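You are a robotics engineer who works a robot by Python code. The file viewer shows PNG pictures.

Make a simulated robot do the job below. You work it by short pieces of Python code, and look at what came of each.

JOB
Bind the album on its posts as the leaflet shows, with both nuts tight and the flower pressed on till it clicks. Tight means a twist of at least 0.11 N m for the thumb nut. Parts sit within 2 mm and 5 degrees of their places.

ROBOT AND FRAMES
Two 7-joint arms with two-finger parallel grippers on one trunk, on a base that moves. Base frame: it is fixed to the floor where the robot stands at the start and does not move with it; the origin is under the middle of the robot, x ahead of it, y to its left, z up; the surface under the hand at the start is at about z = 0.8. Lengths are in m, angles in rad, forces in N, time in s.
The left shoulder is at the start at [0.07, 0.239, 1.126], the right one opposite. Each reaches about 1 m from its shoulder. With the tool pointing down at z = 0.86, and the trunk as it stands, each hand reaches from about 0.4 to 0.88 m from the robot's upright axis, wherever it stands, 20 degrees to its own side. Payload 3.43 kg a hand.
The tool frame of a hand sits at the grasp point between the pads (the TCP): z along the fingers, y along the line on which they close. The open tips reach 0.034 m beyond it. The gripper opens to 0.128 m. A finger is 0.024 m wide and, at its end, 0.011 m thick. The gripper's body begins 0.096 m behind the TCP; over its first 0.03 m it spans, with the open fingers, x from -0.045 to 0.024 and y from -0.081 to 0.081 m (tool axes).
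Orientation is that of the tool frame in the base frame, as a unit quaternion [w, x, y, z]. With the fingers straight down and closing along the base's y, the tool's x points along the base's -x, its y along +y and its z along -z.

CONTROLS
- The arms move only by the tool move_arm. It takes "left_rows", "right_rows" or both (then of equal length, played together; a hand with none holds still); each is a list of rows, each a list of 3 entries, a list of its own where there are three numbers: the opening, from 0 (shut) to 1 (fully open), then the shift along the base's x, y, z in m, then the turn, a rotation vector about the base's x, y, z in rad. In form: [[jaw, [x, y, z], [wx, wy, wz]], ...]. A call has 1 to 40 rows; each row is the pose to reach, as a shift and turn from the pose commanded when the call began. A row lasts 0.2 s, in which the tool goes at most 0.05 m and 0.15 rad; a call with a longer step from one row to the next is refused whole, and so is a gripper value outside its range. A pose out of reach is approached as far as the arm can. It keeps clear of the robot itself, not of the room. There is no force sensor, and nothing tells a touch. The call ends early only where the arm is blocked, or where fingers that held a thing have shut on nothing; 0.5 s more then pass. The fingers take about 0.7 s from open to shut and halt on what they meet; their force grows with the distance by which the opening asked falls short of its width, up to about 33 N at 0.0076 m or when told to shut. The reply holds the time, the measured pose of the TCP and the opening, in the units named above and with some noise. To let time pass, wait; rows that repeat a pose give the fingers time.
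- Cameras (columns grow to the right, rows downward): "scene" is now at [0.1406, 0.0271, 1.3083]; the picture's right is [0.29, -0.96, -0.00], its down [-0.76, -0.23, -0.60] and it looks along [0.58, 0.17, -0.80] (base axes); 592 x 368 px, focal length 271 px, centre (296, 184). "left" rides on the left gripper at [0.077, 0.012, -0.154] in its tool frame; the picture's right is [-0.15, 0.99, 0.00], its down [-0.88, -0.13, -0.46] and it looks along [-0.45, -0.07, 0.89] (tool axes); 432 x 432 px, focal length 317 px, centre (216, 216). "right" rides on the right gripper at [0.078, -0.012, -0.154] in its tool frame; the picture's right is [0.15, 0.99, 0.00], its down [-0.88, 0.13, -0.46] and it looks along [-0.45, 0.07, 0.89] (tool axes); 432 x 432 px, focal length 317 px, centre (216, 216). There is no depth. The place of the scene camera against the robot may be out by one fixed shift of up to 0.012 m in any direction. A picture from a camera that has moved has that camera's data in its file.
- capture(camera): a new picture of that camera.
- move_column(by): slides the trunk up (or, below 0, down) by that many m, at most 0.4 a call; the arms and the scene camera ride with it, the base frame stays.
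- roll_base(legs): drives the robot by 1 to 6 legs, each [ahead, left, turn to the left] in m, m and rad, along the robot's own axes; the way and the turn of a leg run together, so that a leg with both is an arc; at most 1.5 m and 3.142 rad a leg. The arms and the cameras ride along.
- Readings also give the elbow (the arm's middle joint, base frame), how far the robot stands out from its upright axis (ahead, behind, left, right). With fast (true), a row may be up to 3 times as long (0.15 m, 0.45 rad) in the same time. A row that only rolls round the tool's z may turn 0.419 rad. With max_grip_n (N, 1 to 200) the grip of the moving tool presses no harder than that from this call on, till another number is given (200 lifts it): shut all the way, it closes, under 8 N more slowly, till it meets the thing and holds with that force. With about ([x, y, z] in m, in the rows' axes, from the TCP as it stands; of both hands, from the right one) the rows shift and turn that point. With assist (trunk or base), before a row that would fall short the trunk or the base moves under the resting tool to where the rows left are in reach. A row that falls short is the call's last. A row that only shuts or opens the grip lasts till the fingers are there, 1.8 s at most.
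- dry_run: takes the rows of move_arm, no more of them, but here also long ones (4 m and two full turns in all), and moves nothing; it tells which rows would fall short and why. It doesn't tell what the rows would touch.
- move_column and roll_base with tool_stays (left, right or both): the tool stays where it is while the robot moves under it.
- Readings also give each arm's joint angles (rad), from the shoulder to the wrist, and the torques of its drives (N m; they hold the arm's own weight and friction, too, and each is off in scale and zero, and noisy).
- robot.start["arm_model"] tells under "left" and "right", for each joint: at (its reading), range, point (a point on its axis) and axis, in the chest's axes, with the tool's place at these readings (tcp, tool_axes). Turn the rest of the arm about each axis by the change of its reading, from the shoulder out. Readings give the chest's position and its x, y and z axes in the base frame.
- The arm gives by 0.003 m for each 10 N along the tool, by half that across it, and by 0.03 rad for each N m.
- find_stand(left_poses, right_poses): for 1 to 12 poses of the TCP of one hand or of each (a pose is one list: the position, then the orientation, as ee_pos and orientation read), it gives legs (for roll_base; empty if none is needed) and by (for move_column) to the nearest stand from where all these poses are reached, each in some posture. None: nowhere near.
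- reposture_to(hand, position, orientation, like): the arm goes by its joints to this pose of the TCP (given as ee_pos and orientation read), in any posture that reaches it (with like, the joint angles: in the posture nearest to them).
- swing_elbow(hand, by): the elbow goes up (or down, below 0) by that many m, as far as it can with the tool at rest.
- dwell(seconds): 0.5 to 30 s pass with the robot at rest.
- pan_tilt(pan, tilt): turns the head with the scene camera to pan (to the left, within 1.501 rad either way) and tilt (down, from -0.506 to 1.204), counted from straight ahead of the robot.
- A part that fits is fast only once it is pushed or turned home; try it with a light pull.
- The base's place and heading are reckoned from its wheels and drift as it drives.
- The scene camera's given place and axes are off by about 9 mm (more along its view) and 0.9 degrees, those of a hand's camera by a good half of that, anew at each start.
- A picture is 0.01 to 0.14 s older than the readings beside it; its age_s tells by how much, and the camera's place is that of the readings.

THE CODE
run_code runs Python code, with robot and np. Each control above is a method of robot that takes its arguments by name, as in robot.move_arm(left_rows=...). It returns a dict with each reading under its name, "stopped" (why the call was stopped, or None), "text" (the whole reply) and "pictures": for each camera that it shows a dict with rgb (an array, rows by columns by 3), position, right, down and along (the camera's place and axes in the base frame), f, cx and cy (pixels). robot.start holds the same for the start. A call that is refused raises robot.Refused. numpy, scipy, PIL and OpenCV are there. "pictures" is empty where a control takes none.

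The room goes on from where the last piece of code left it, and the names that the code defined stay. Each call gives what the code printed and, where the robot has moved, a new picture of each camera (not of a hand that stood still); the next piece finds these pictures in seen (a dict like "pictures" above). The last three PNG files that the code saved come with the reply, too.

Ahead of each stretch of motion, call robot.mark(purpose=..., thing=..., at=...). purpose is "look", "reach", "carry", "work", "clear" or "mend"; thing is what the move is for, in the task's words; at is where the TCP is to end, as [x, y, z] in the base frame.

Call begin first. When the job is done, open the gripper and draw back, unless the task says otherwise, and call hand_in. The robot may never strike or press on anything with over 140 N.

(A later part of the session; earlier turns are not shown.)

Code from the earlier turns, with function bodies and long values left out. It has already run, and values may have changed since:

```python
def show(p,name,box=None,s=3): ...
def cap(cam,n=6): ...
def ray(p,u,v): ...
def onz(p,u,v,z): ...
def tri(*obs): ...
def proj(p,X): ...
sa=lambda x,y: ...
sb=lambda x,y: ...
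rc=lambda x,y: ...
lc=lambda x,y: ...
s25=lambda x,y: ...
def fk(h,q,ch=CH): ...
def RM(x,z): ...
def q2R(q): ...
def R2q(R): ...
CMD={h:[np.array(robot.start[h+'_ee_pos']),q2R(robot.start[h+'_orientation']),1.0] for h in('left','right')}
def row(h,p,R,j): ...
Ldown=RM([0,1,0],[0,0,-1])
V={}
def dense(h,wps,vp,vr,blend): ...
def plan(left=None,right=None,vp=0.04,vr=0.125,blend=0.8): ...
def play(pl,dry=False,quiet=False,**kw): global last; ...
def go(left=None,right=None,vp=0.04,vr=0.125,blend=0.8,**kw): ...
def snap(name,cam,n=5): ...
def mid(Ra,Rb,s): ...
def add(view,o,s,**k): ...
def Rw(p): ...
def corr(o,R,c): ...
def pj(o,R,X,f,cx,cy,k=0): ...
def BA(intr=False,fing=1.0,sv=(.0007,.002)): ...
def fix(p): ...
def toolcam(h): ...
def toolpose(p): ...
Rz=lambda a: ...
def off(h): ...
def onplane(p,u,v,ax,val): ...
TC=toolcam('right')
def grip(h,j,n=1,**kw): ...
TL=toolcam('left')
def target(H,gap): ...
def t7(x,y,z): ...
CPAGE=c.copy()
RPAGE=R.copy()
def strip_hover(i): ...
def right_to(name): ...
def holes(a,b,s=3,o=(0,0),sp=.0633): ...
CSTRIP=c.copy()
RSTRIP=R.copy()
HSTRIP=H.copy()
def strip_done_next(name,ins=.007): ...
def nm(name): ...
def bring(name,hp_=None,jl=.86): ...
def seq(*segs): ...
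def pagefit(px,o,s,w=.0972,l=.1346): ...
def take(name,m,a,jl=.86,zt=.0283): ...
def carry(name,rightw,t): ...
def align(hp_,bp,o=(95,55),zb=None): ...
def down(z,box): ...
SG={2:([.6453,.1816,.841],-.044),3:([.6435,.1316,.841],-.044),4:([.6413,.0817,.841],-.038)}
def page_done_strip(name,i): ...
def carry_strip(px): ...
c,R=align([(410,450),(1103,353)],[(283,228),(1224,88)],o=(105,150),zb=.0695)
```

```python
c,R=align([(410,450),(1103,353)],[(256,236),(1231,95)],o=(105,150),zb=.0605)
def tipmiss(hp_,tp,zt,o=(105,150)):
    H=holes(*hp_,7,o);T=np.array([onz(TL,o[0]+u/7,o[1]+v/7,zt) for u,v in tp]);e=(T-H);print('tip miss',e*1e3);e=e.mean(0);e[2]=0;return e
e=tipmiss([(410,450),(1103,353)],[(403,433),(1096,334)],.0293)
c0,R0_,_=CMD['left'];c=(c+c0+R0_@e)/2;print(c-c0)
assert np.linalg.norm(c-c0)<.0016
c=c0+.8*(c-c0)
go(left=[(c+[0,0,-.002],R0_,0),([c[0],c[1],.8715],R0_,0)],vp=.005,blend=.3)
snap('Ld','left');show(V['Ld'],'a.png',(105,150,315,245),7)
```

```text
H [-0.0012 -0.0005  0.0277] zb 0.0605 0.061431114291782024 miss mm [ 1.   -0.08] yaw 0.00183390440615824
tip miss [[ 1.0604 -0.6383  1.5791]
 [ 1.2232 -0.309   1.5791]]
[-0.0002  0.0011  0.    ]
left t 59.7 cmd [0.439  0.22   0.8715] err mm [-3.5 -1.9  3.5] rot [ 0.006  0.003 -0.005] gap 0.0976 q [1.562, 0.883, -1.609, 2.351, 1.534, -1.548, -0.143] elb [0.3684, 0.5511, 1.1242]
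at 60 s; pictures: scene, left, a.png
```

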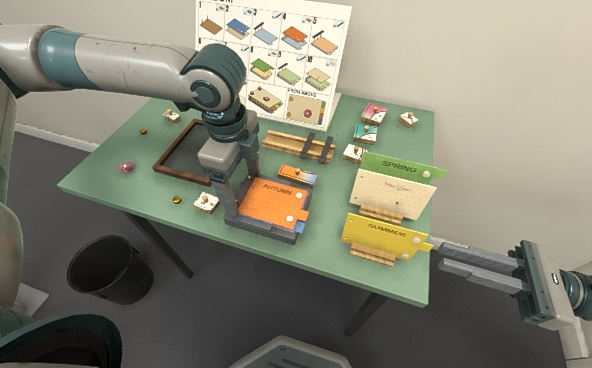

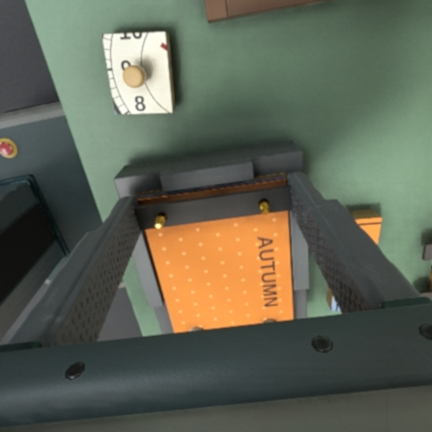

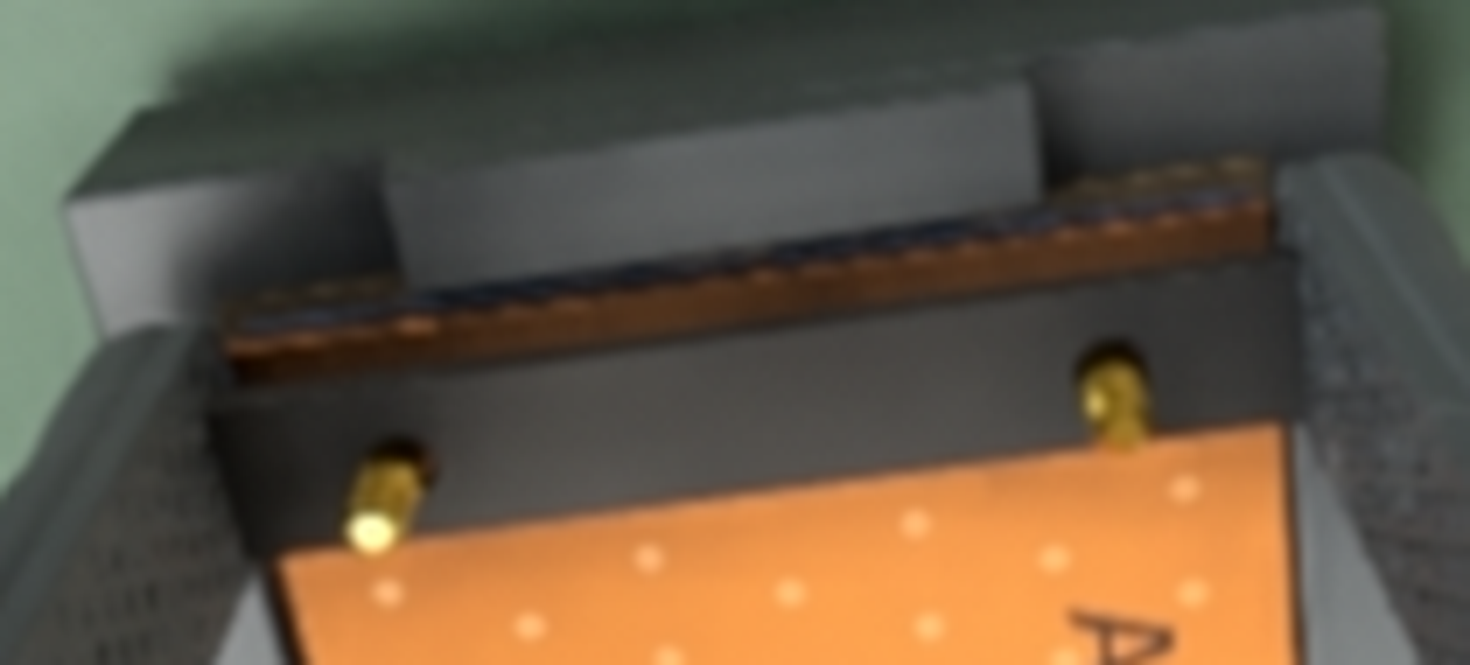

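```python
def rcheck(TRp,TLp,BRp=None,h=.0485):
    f=lambda p,x:onplane(TC,100+p[0]/4,20+p[1]/4,0,x)
    print(f(TRp,h),f(TLp,h),f(BRp,-h) if BRp else '');return f(TRp,h)
e=rcheck((535,343),(514,263),(459,823));assert abs(e[1])<.001
strip_done_next('yellow')
```

```text
[ 0.0485 -0.0008  0.0562] [0.0485 0.0004 0.1857] [-0.0485  0.001   0.0719]
left t 60.3 cmd [0.439  0.22   0.8715] err mm [-2.7 -1.2  2.8] rot [-0.001  0.001 -0.005] gap 0.1097 q [1.559, 0.888, -1.607, 2.351, 1.532, -1.541, -0.148] elb [0.3658, 0.5481, 1.1221]
left t 62.5 cmd [0.435  0.1385 1.1049] err mm [-1.6 -1.7  2. ] rot [ 0.007  0.001 -0.005] gap 0.1207 q [1.976, 0.632, -1.395, 2.14, 2.075, -1.733, -0.033] elb [0.4074, 0.467, 1.2768]
right t 62.5 cmd [ 0.3969 -0.1417  0.8572] err mm [-0.4 -1.6  1.7] rot [ 0.002 -0.003  0.001] gap 0.0217 q [0.782, 1.206, -1.466, 2.135, -0.021, 0.614, -2.18] elb [0.2014, -0.629, 0.9981]
at 63 s; pictures: scene, right, left, a.png, b.png
```

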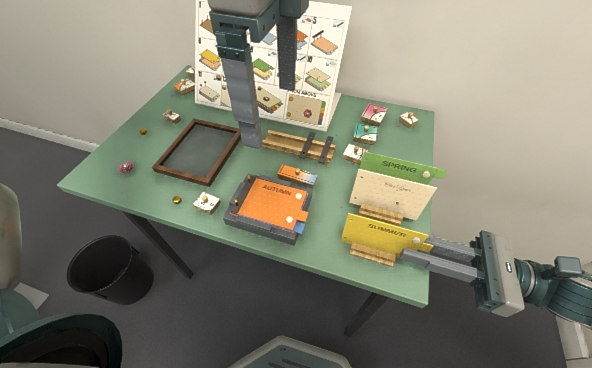

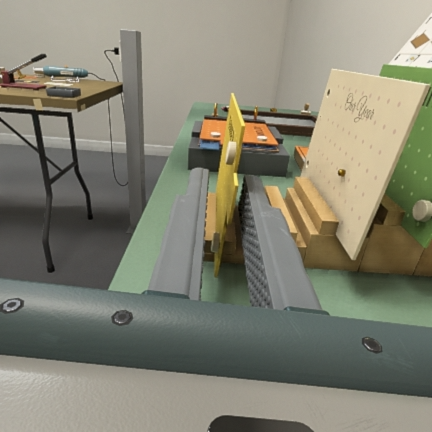

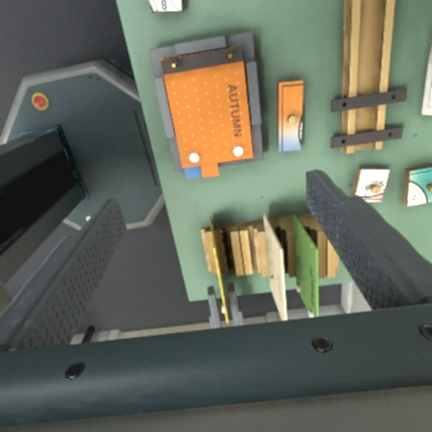

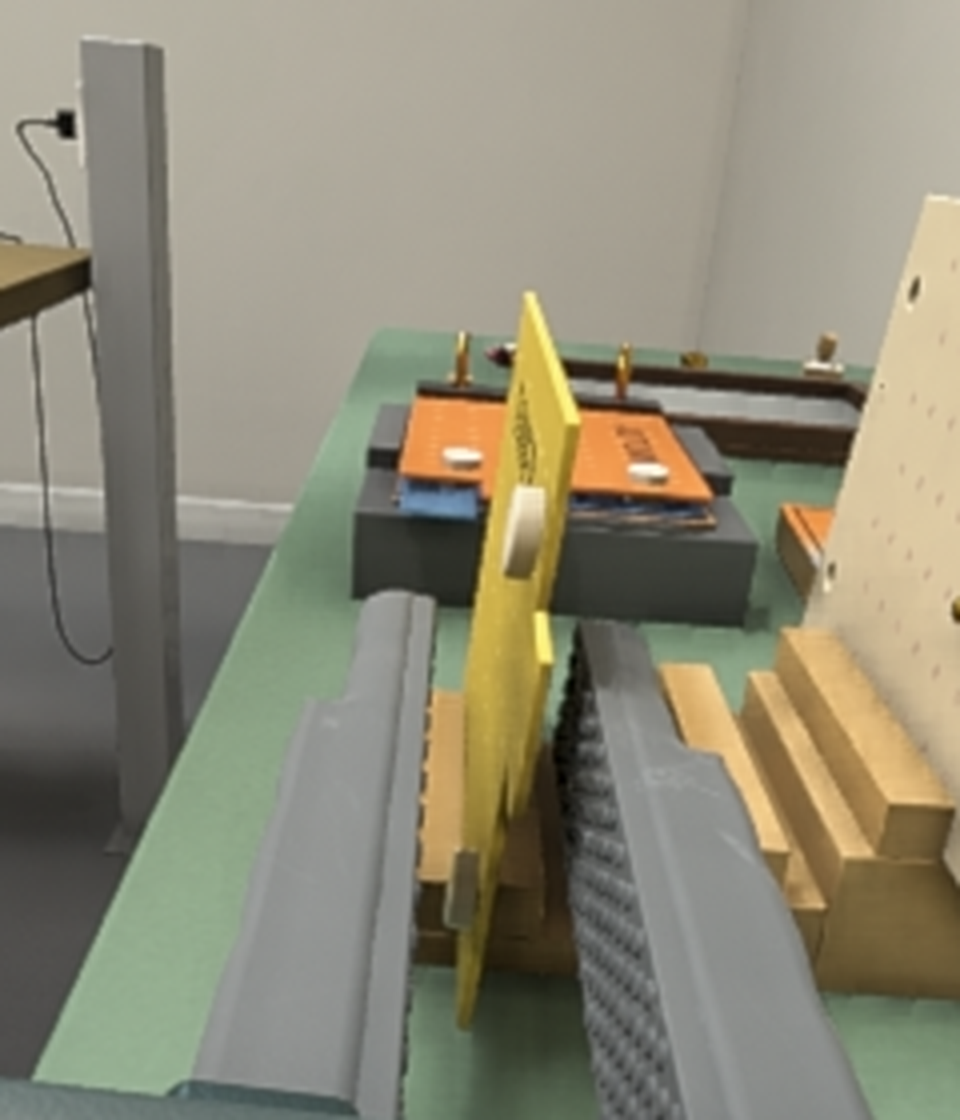

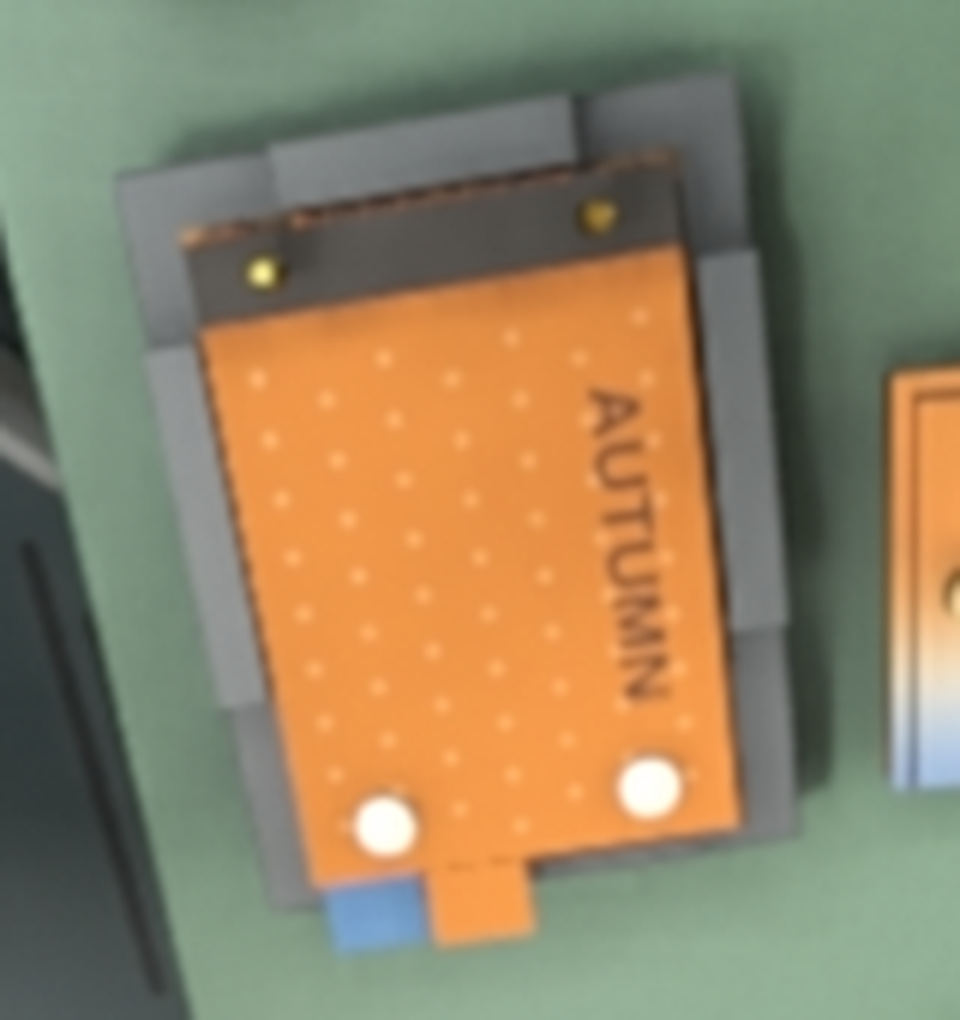

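```python
rcheck((573,422),(529,292),(464,1027))
bring('yellow')
```

```text
[ 0.0485  0.0008 -0.0022] [0.0485 0.0014 0.1267] [-0.0485  0.002   0.006 ]
right t 63.5 cmd [ 0.3969 -0.1417  0.8572] err mm [-0.3 -2.5  1.6] rot [ 0.003 -0.004  0.002] gap 0.0016 q [0.78, 1.204, -1.463, 2.131, -0.019, 0.614, -2.182] elb [0.2014, -0.629, 0.9981]
right t 67.7 cmd [0.4323 0.0651 1.029 ] err mm [-0.1 -1.8  0.8] rot [-0.003 -0.001 -0.004] gap 0.0016 q [1.262, 0.756, -1.517, 2.344, 0.475, -0.066, -0.752] elb [0.3896, -0.5111, 1.0264]
at 68 s; pictures: scene, right, a.png, b.png
```

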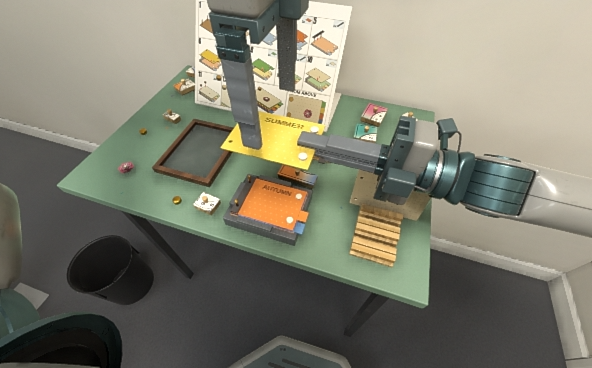

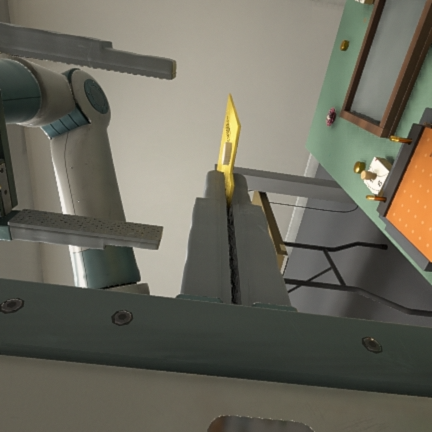

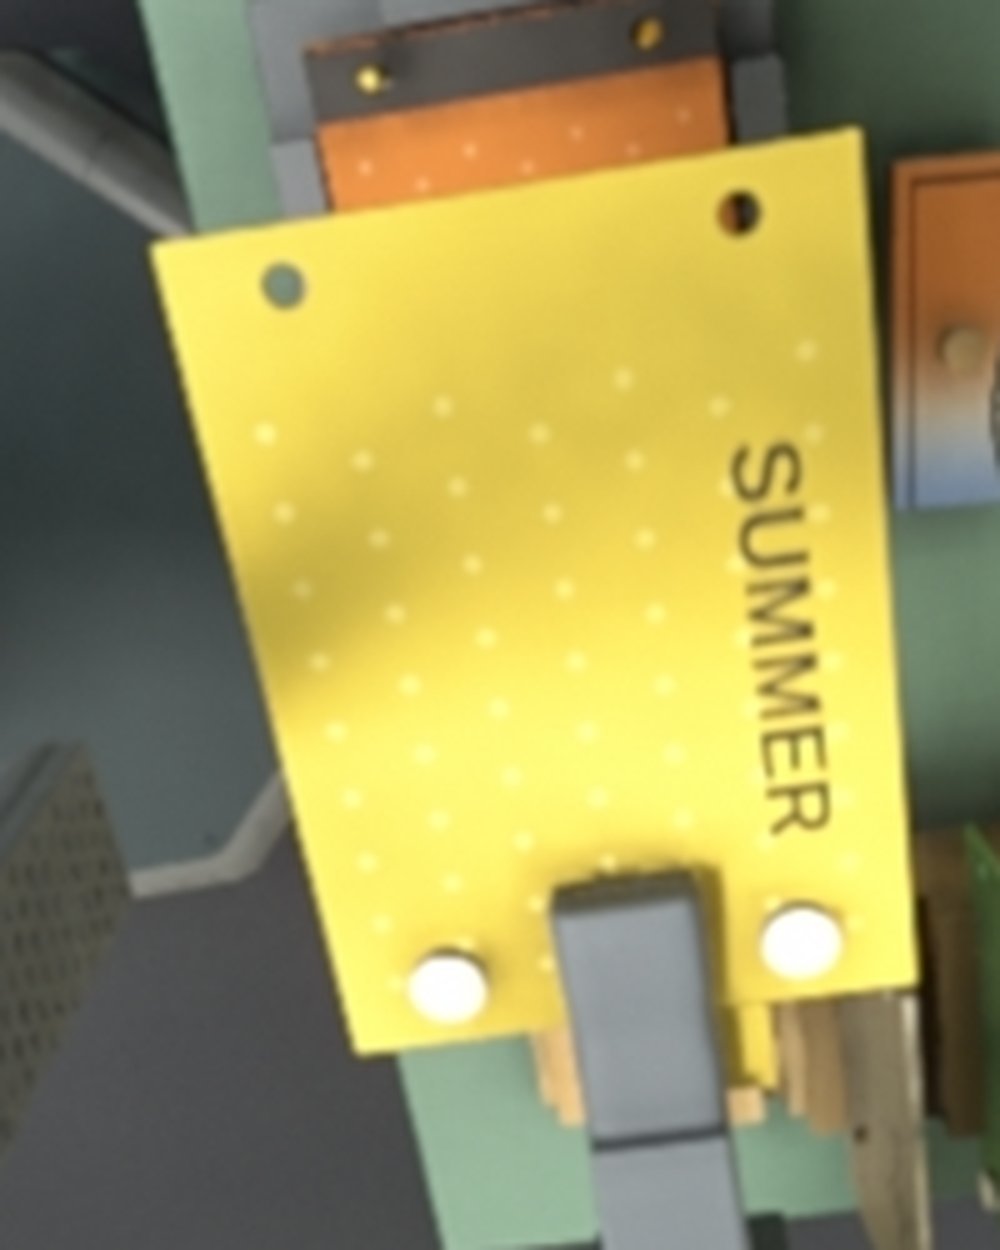

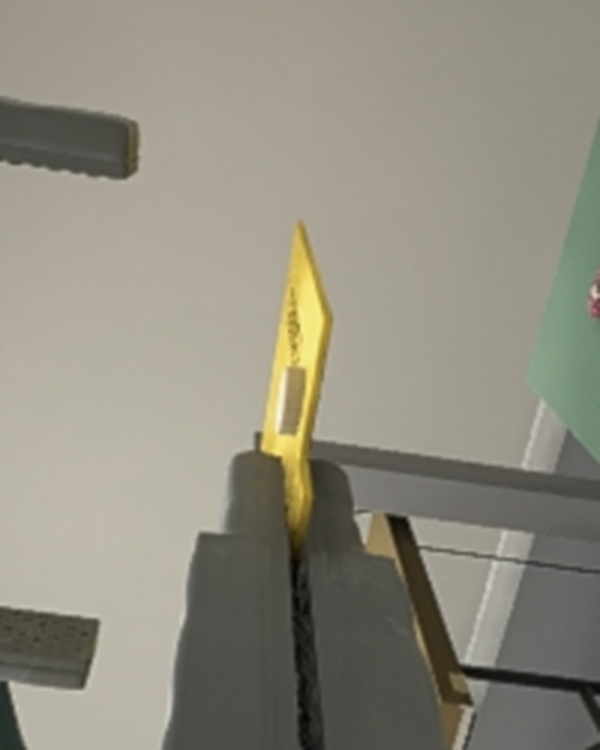

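```python
m,a=pagefit([(150,245),(862,126),(917,985),(354,1055)],(100,50),5)
take('yellow',m,a,zt=.027)
RPAGE=RPAGE@Rz(.006)
carry('yellow',right_to('green'),CPAGE+[.0007,.0004,0])
```

```text
[-0.0014  0.0013  0.0747] [0.0967 0.1352 0.0975 0.1341] 0.0016470441693994138
to [0.4362 0.1371 1.0572]
left t 68.7 cmd [0.4362 0.1371 1.0572] err mm [-3.7 -0.6  0.3] rot [-0.001 -0.001 -0.005] gap 0.1119 q [1.895, 0.644, -1.429, 2.213, 1.979, -1.676, -0.003] elb [0.413, 0.4709, 1.2477]
left t 70.1 cmd [0.4362 0.1371 1.0572] err mm [-1.8 -0.1  0.8] rot [-0.001  0.001 -0.005] gap 0.0973 q [1.895, 0.644, -1.429, 2.21, 1.981, -1.677, -0.005] elb [0.413, 0.4709, 1.2477]
right t 74.5 cmd [ 0.5198 -0.215   0.8876] err mm [-0.7 -1.8  2.3] rot [ 0.005 -0.     0.004] gap 0.0217 q [1.1, 1.157, -1.599, 1.77, 0.042, 0.929, -2.025] elb [0.2465, -0.6187, 1.0321]
left t 74.5 cmd [0.4357 0.1593 0.8964] err mm [-2.6 -0.6  2.2] rot [-0.001  0.001 -0.002] gap 0.0973 q [1.627, 0.719, -1.602, 2.339, 1.604, -1.543, 0.007] elb [0.4123, 0.4953, 1.1404]
[0.4332 0.1595 0.8987]
at 75 s; pictures: scene, right, left, a.png, b.png
```

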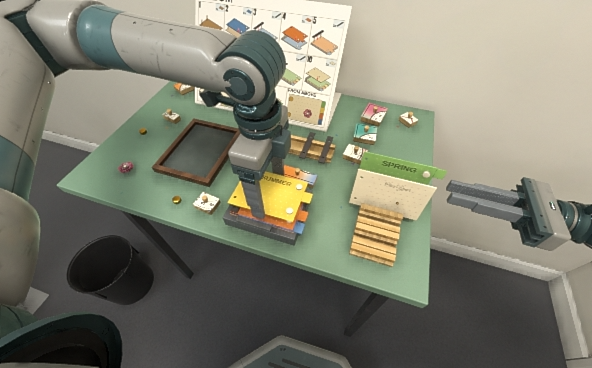

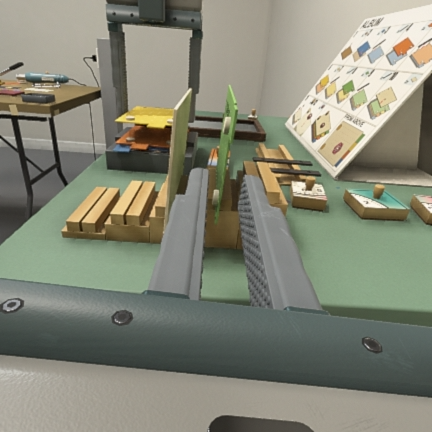

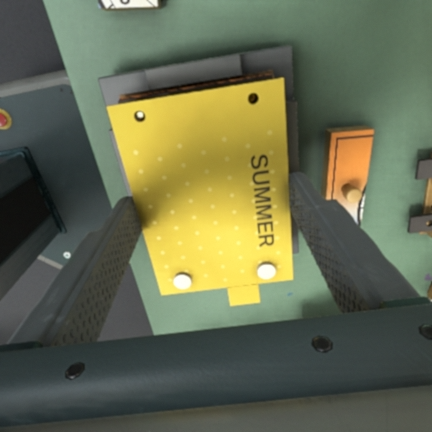

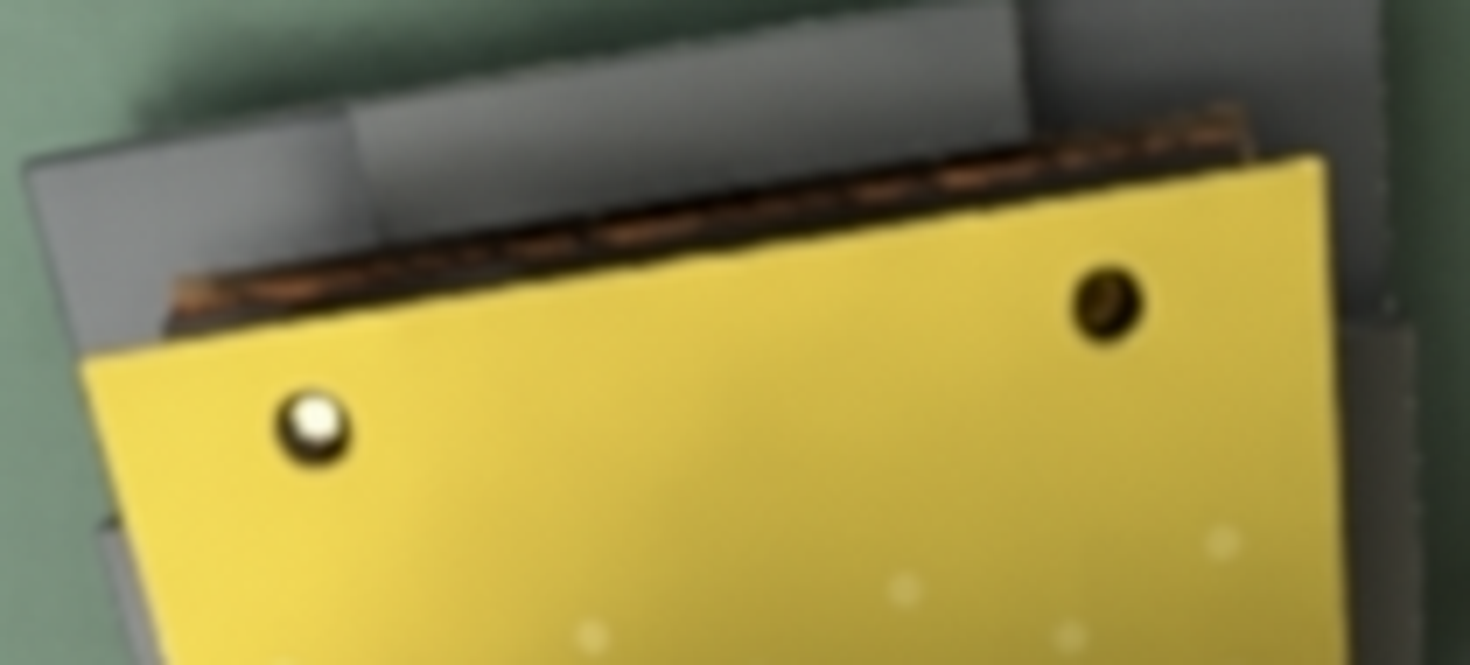

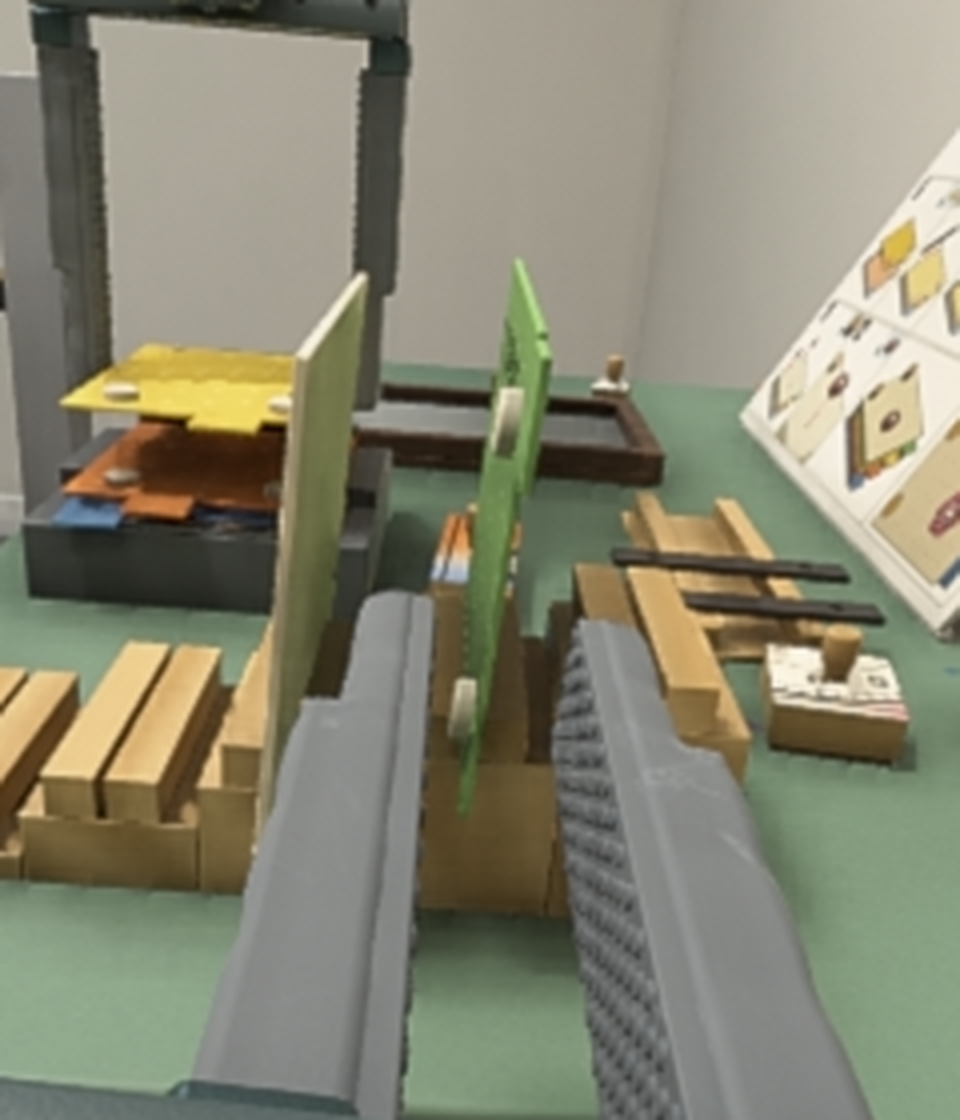

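```python
def thread(e,z,box=(80,40,330,320),s=4):
    c,R,_=CMD['left'];assert np.linalg.norm(e)<.0013;c=c+R@e
    go(left=[(c+[0,0,-.003],R,0),([c[0],c[1],z],R,0)],vp=.005,blend=.3)
    snap('Ld','left');show(V['Ld'],'a.png',box,s)
align([(313,428),(1107,303)],[(173,284),(1250,103)])
e=tipmiss([(313,428),(1107,303)],[(316,418),(1099,299)],.0345,o=(95,55))
thread(e,.8735)
```

```text
H [ 0.0597 -0.0005  0.0291] zb 0.06630000000000014 0.06676676075684446 miss mm [-0.06 -0.3 ] yaw -0.005410429402498184
tip miss [[ 0.0327 -0.8734  5.3717]
 [-0.3031 -0.0603  5.3717]]
left t 76.1 cmd [0.4352 0.1592 0.8735] err mm [-1.7 -0.1  3.8] rot [-0.003  0.003 -0.002] gap 0.0973 q [1.585, 0.717, -1.627, 2.337, 1.545, -1.527, 0.009] elb [0.4138, 0.4955, 1.128]
at 76 s; pictures: scene, left, a.png
```

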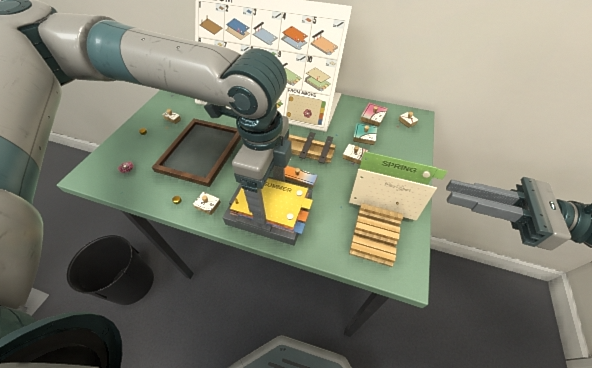

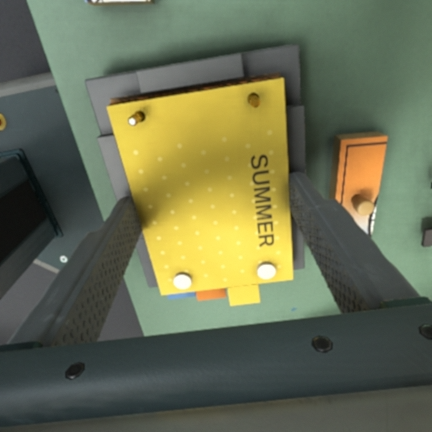

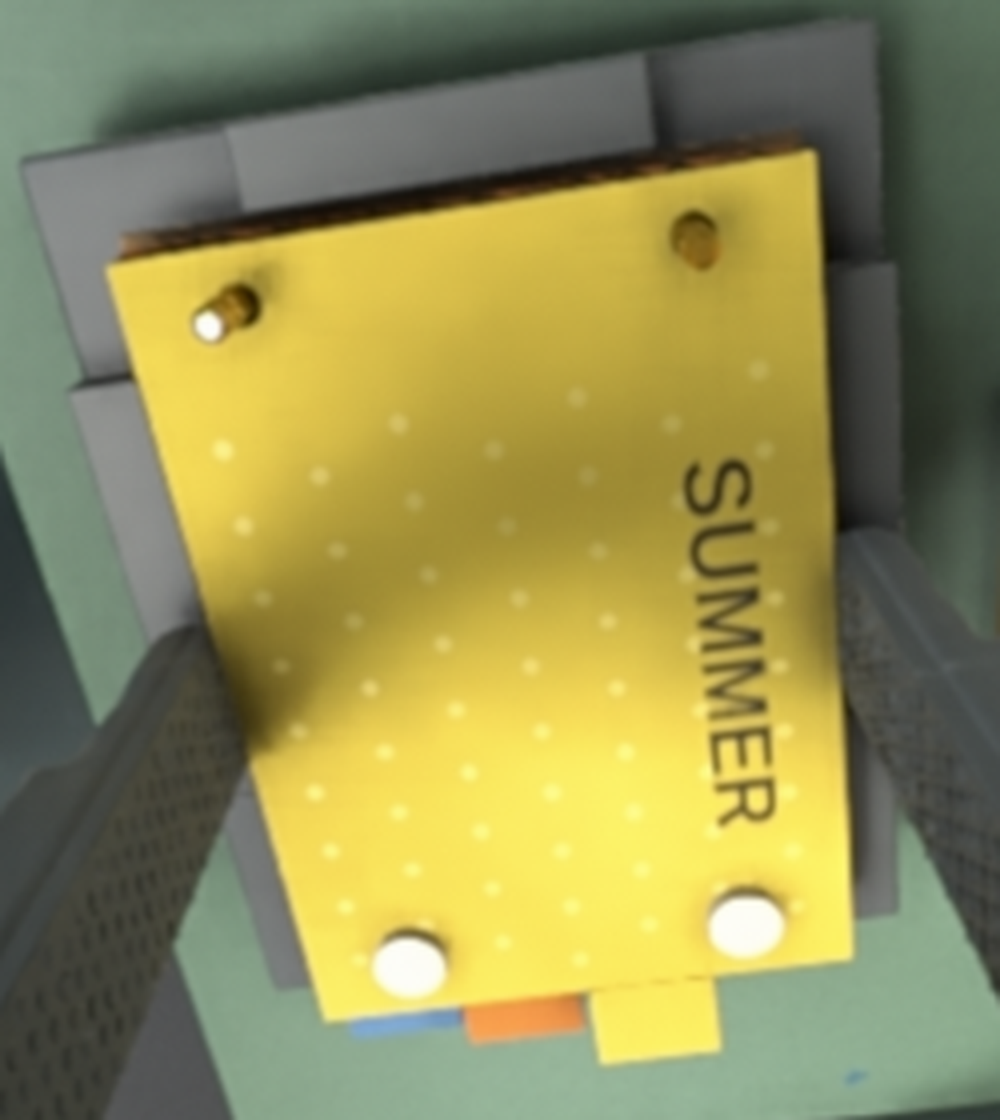

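```python
page_done_strip('yellow',3)
V['Lflower2']=V['Ls'];snap('Rs','right');show(V['Rs'],'c.png',(95,90,195,180),10)
```

```text
left t 77.0 cmd [0.4352 0.1592 0.8735] err mm [-1.7 -2.7  2.5] rot [ 0.     0.006 -0.002] gap 0.1094 q [1.583, 0.716, -1.628, 2.337, 1.543, -1.527, 0.01] elb [0.4151, 0.4958, 1.1272]
left t 79.7 cmd [0.6435 0.1316 0.841 ] err mm [-2.8 -1.7  4.5] rot [ 0.001 -0.001  0.002] gap 0.1094 q [1.552, 0.506, -1.642, 1.623, 1.546, -1.492, -0.492] elb [0.4607, 0.4179, 1.1093]
left t 81.2 cmd [0.6435 0.1316 0.841 ] err mm [-2.7 -1.8  4.6] rot [0.    0.    0.002] gap 0.0978 q [1.552, 0.506, -1.641, 1.623, 1.546, -1.492, -0.494] elb [0.4609, 0.4182, 1.1121]
at 81 s; pictures: scene, left, a.png, b.png, c.png
```

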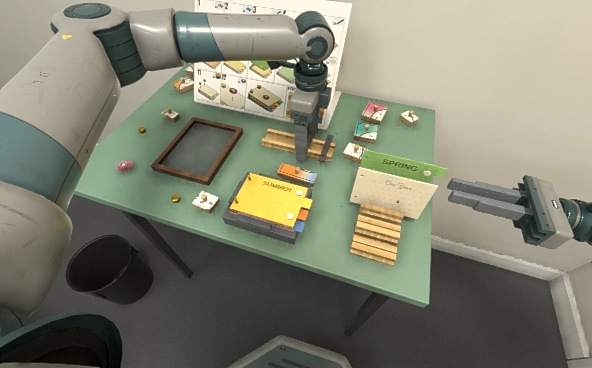

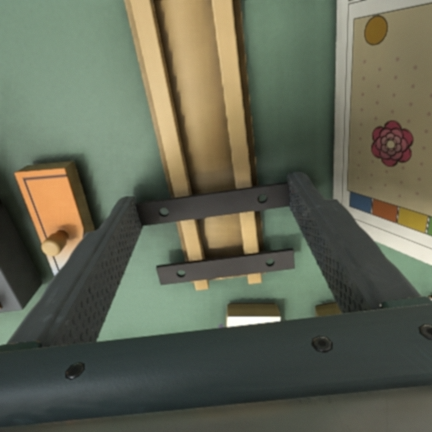

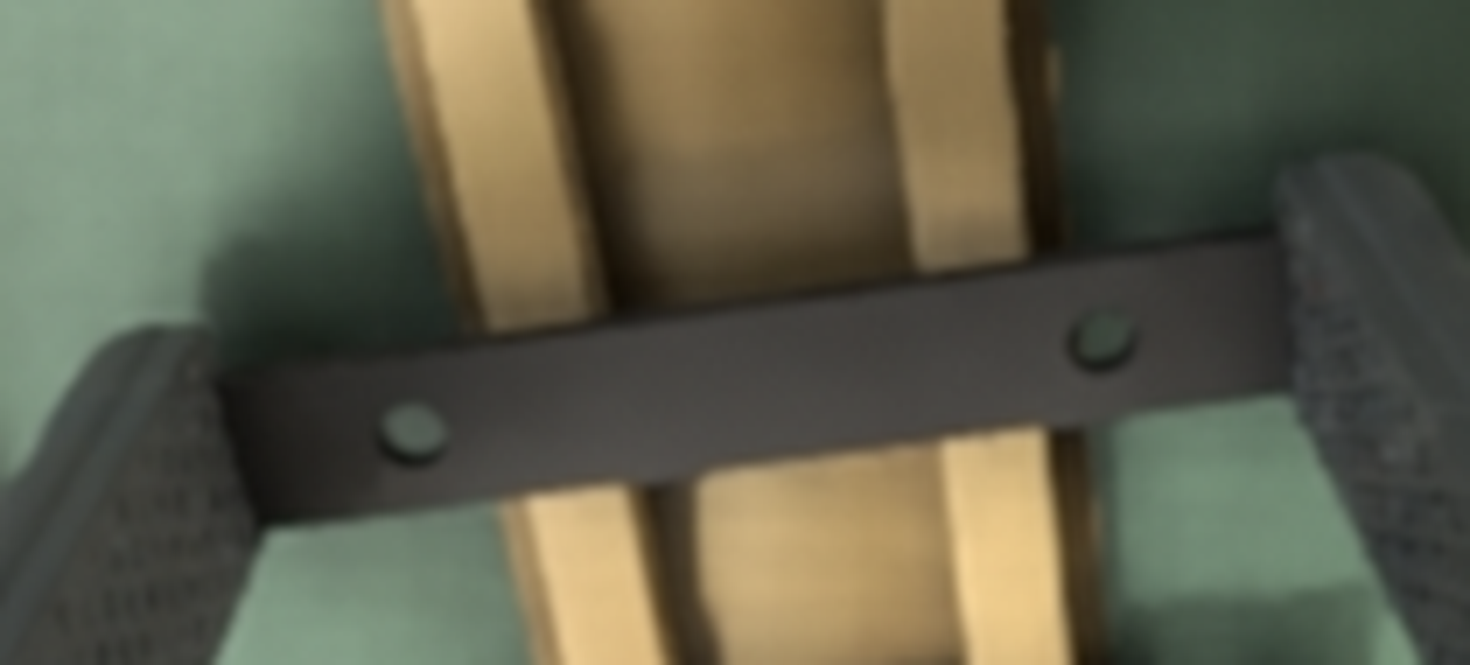

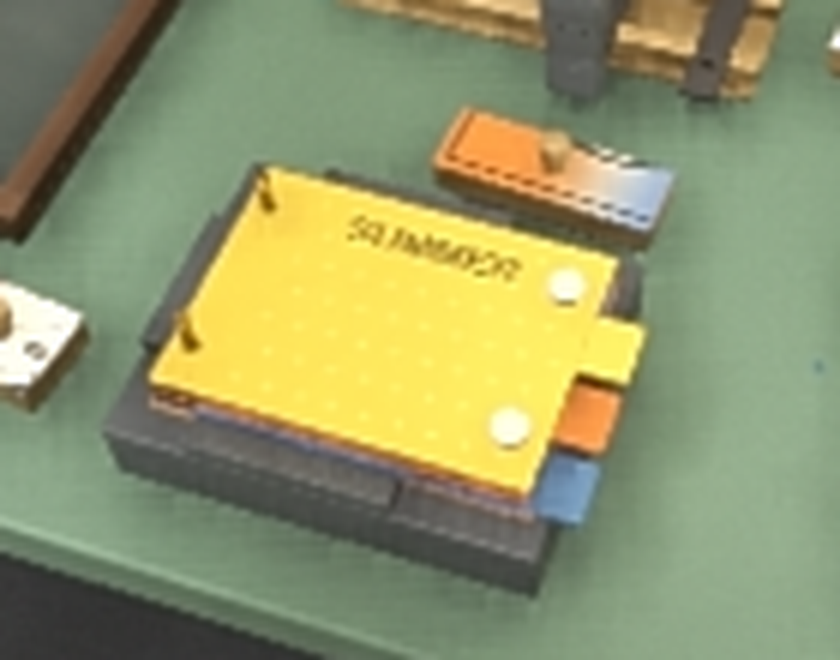

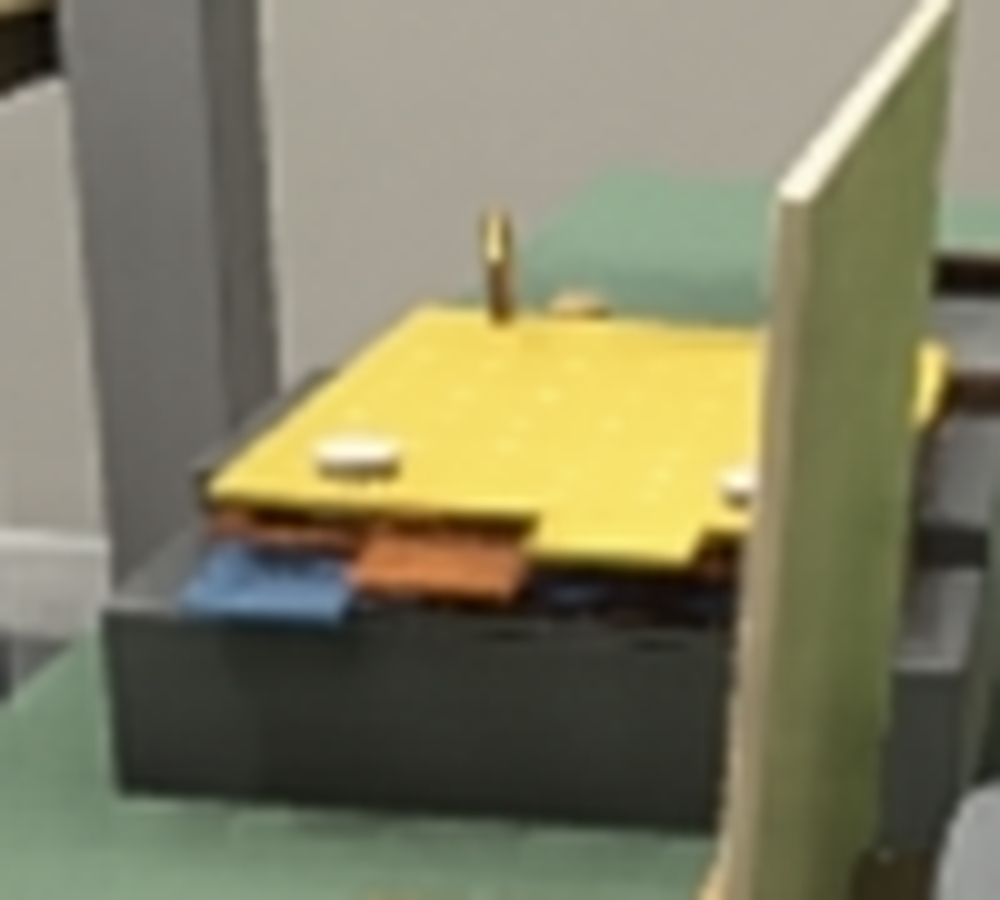

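```python
CSTRIP=CSTRIP+[.0003,-.0008,0]
carry_strip([(413,435),(1101,342)])
show(V['Lflower2'],'b.png',(332,0,432,245),6)
```

```text
[[-0.0007 -0.0321  0.0297]
 [-0.001   0.0312  0.0297]]
left t 83.5 cmd [0.4389 0.2195 0.8989] err mm [-4.1 -1.5  4.1] rot [ 0.003 -0.    -0.008] gap 0.0978 q [1.641, 0.881, -1.59, 2.356, 1.625, -1.567, -0.138] elb [0.3658, 0.5496, 1.1408]
[0.4353 0.2179 0.9027]
at 84 s; pictures: scene, left, a.png, b.png
```

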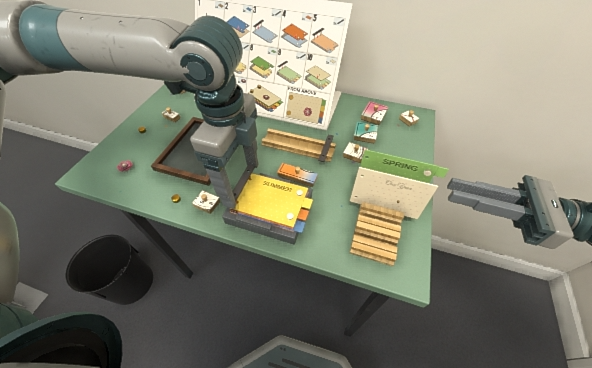

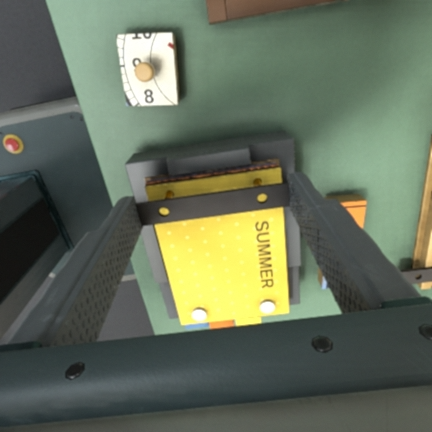

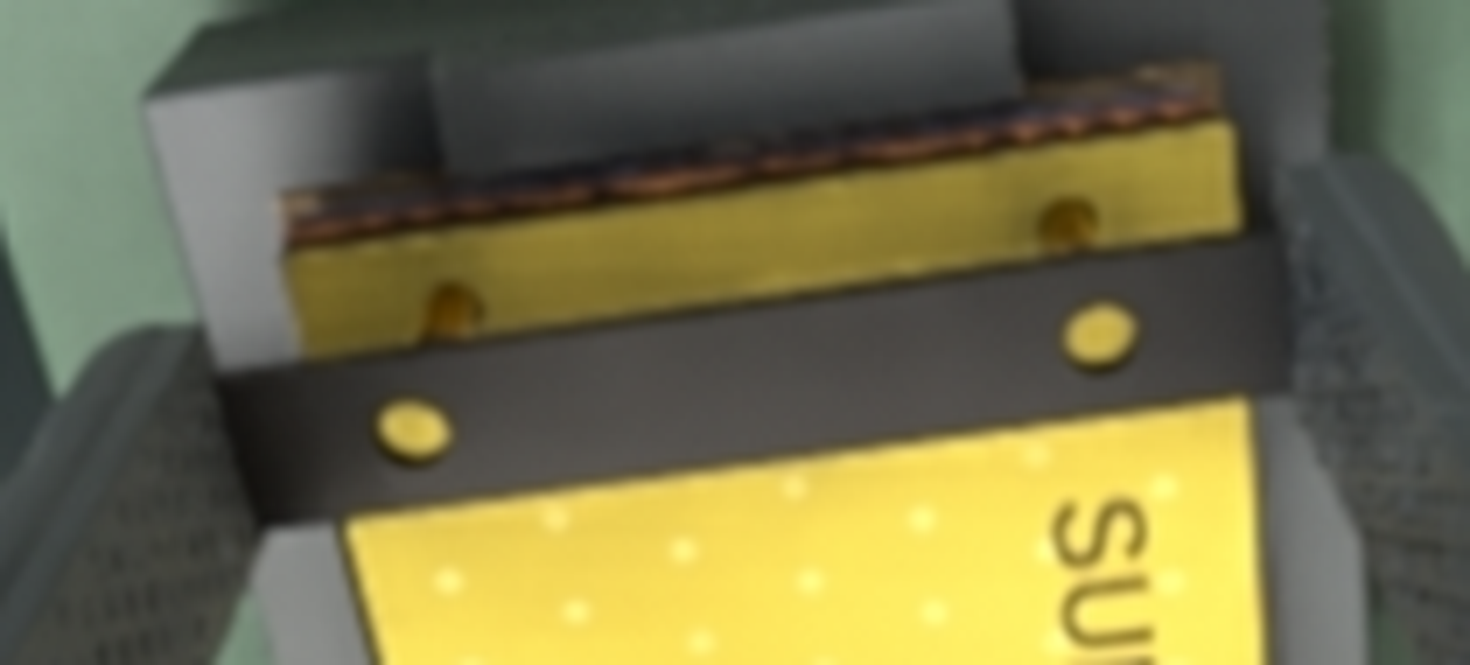

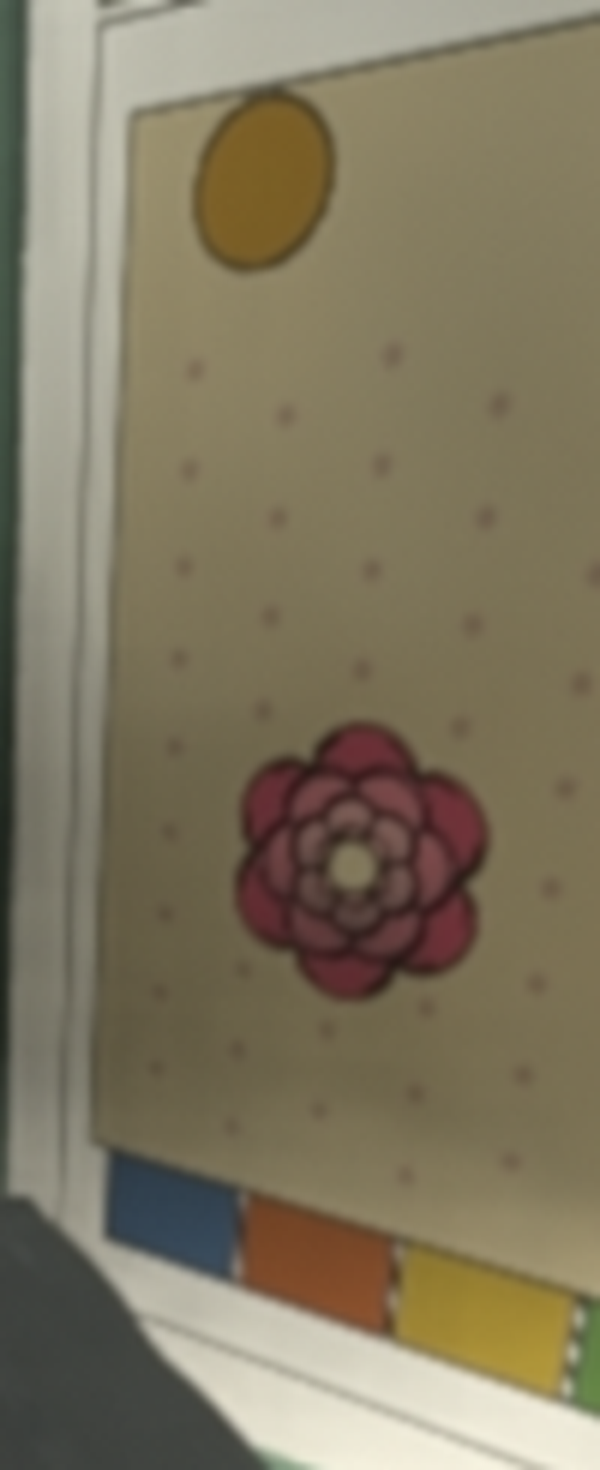

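```python
c,R=align([(414,432),(1099,337)],[(279,197),(1219,60)],o=(105,150),zb=.0702)
c0,R0_,_=CMD['left'];c=c0+.8*(c-c0)
r=go(left=[(c+[0,0,-.003],R0_,0),(c+[0,0,-.009],R0_,0)],vp=.004)
snap('Lo2','left');show(V['Lo2'],'a.png',(105,150,315,245),7)
```

```text
H [-0.0008 -0.0005  0.0306] zb 0.0702 0.07122699281098116 miss mm [1.25 0.51] yaw -0.00020979353875540702
left t 84.5 cmd [0.4394 0.2205 0.8899] err mm [-3.  -2.1  3.5] rot [ 0.004  0.004 -0.008] gap 0.0978 q [1.621, 0.885, -1.599, 2.353, 1.6, -1.559, -0.145] elb [0.3661, 0.5467, 1.1342]
at 84 s; pictures: scene, left, a.png
```

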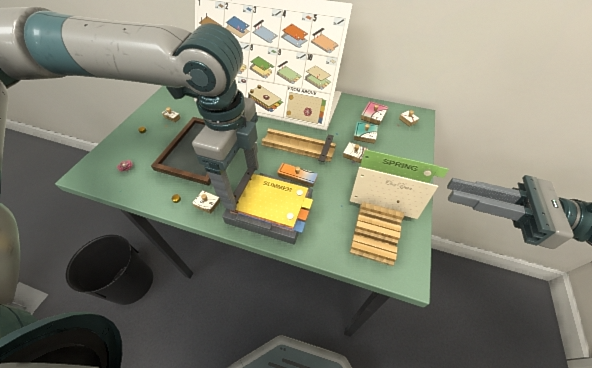

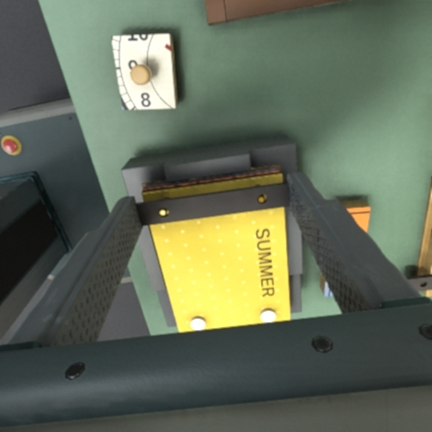

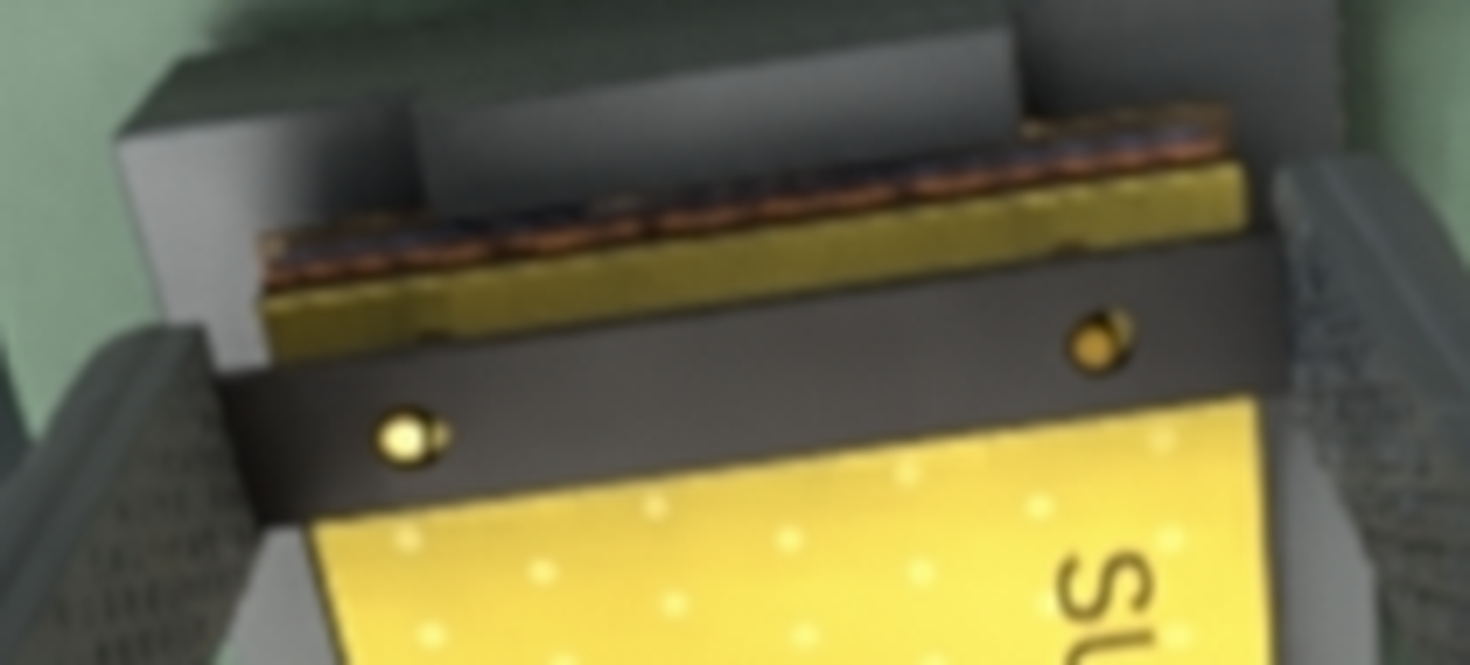

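```python
e=tipmiss([(413,434),(1099,339)],[(402,439),(1092,344)],.029)
thread(e*.8,.8778,(105,150,315,245),7)
rcheck((543,335),(518,259),(464,813))
```

```text
tip miss [[ 0.2253 -0.8025 -1.246 ]
 [ 0.1773 -0.7885 -1.246 ]]
left t 85.8 cmd [0.4387 0.2206 0.8778] err mm [-0.9 -2.4  1.8] rot [ 0.004  0.004 -0.006] gap 0.0978 q [1.595, 0.885, -1.611, 2.353, 1.566, -1.548, -0.143] elb [0.3656, 0.5496, 1.1257]
[0.0485 0.001  0.0666] [0.0485 0.0019 0.1984] [-0.0485  0.002   0.0764]
at 86 s; pictures: scene, left, a.png
```

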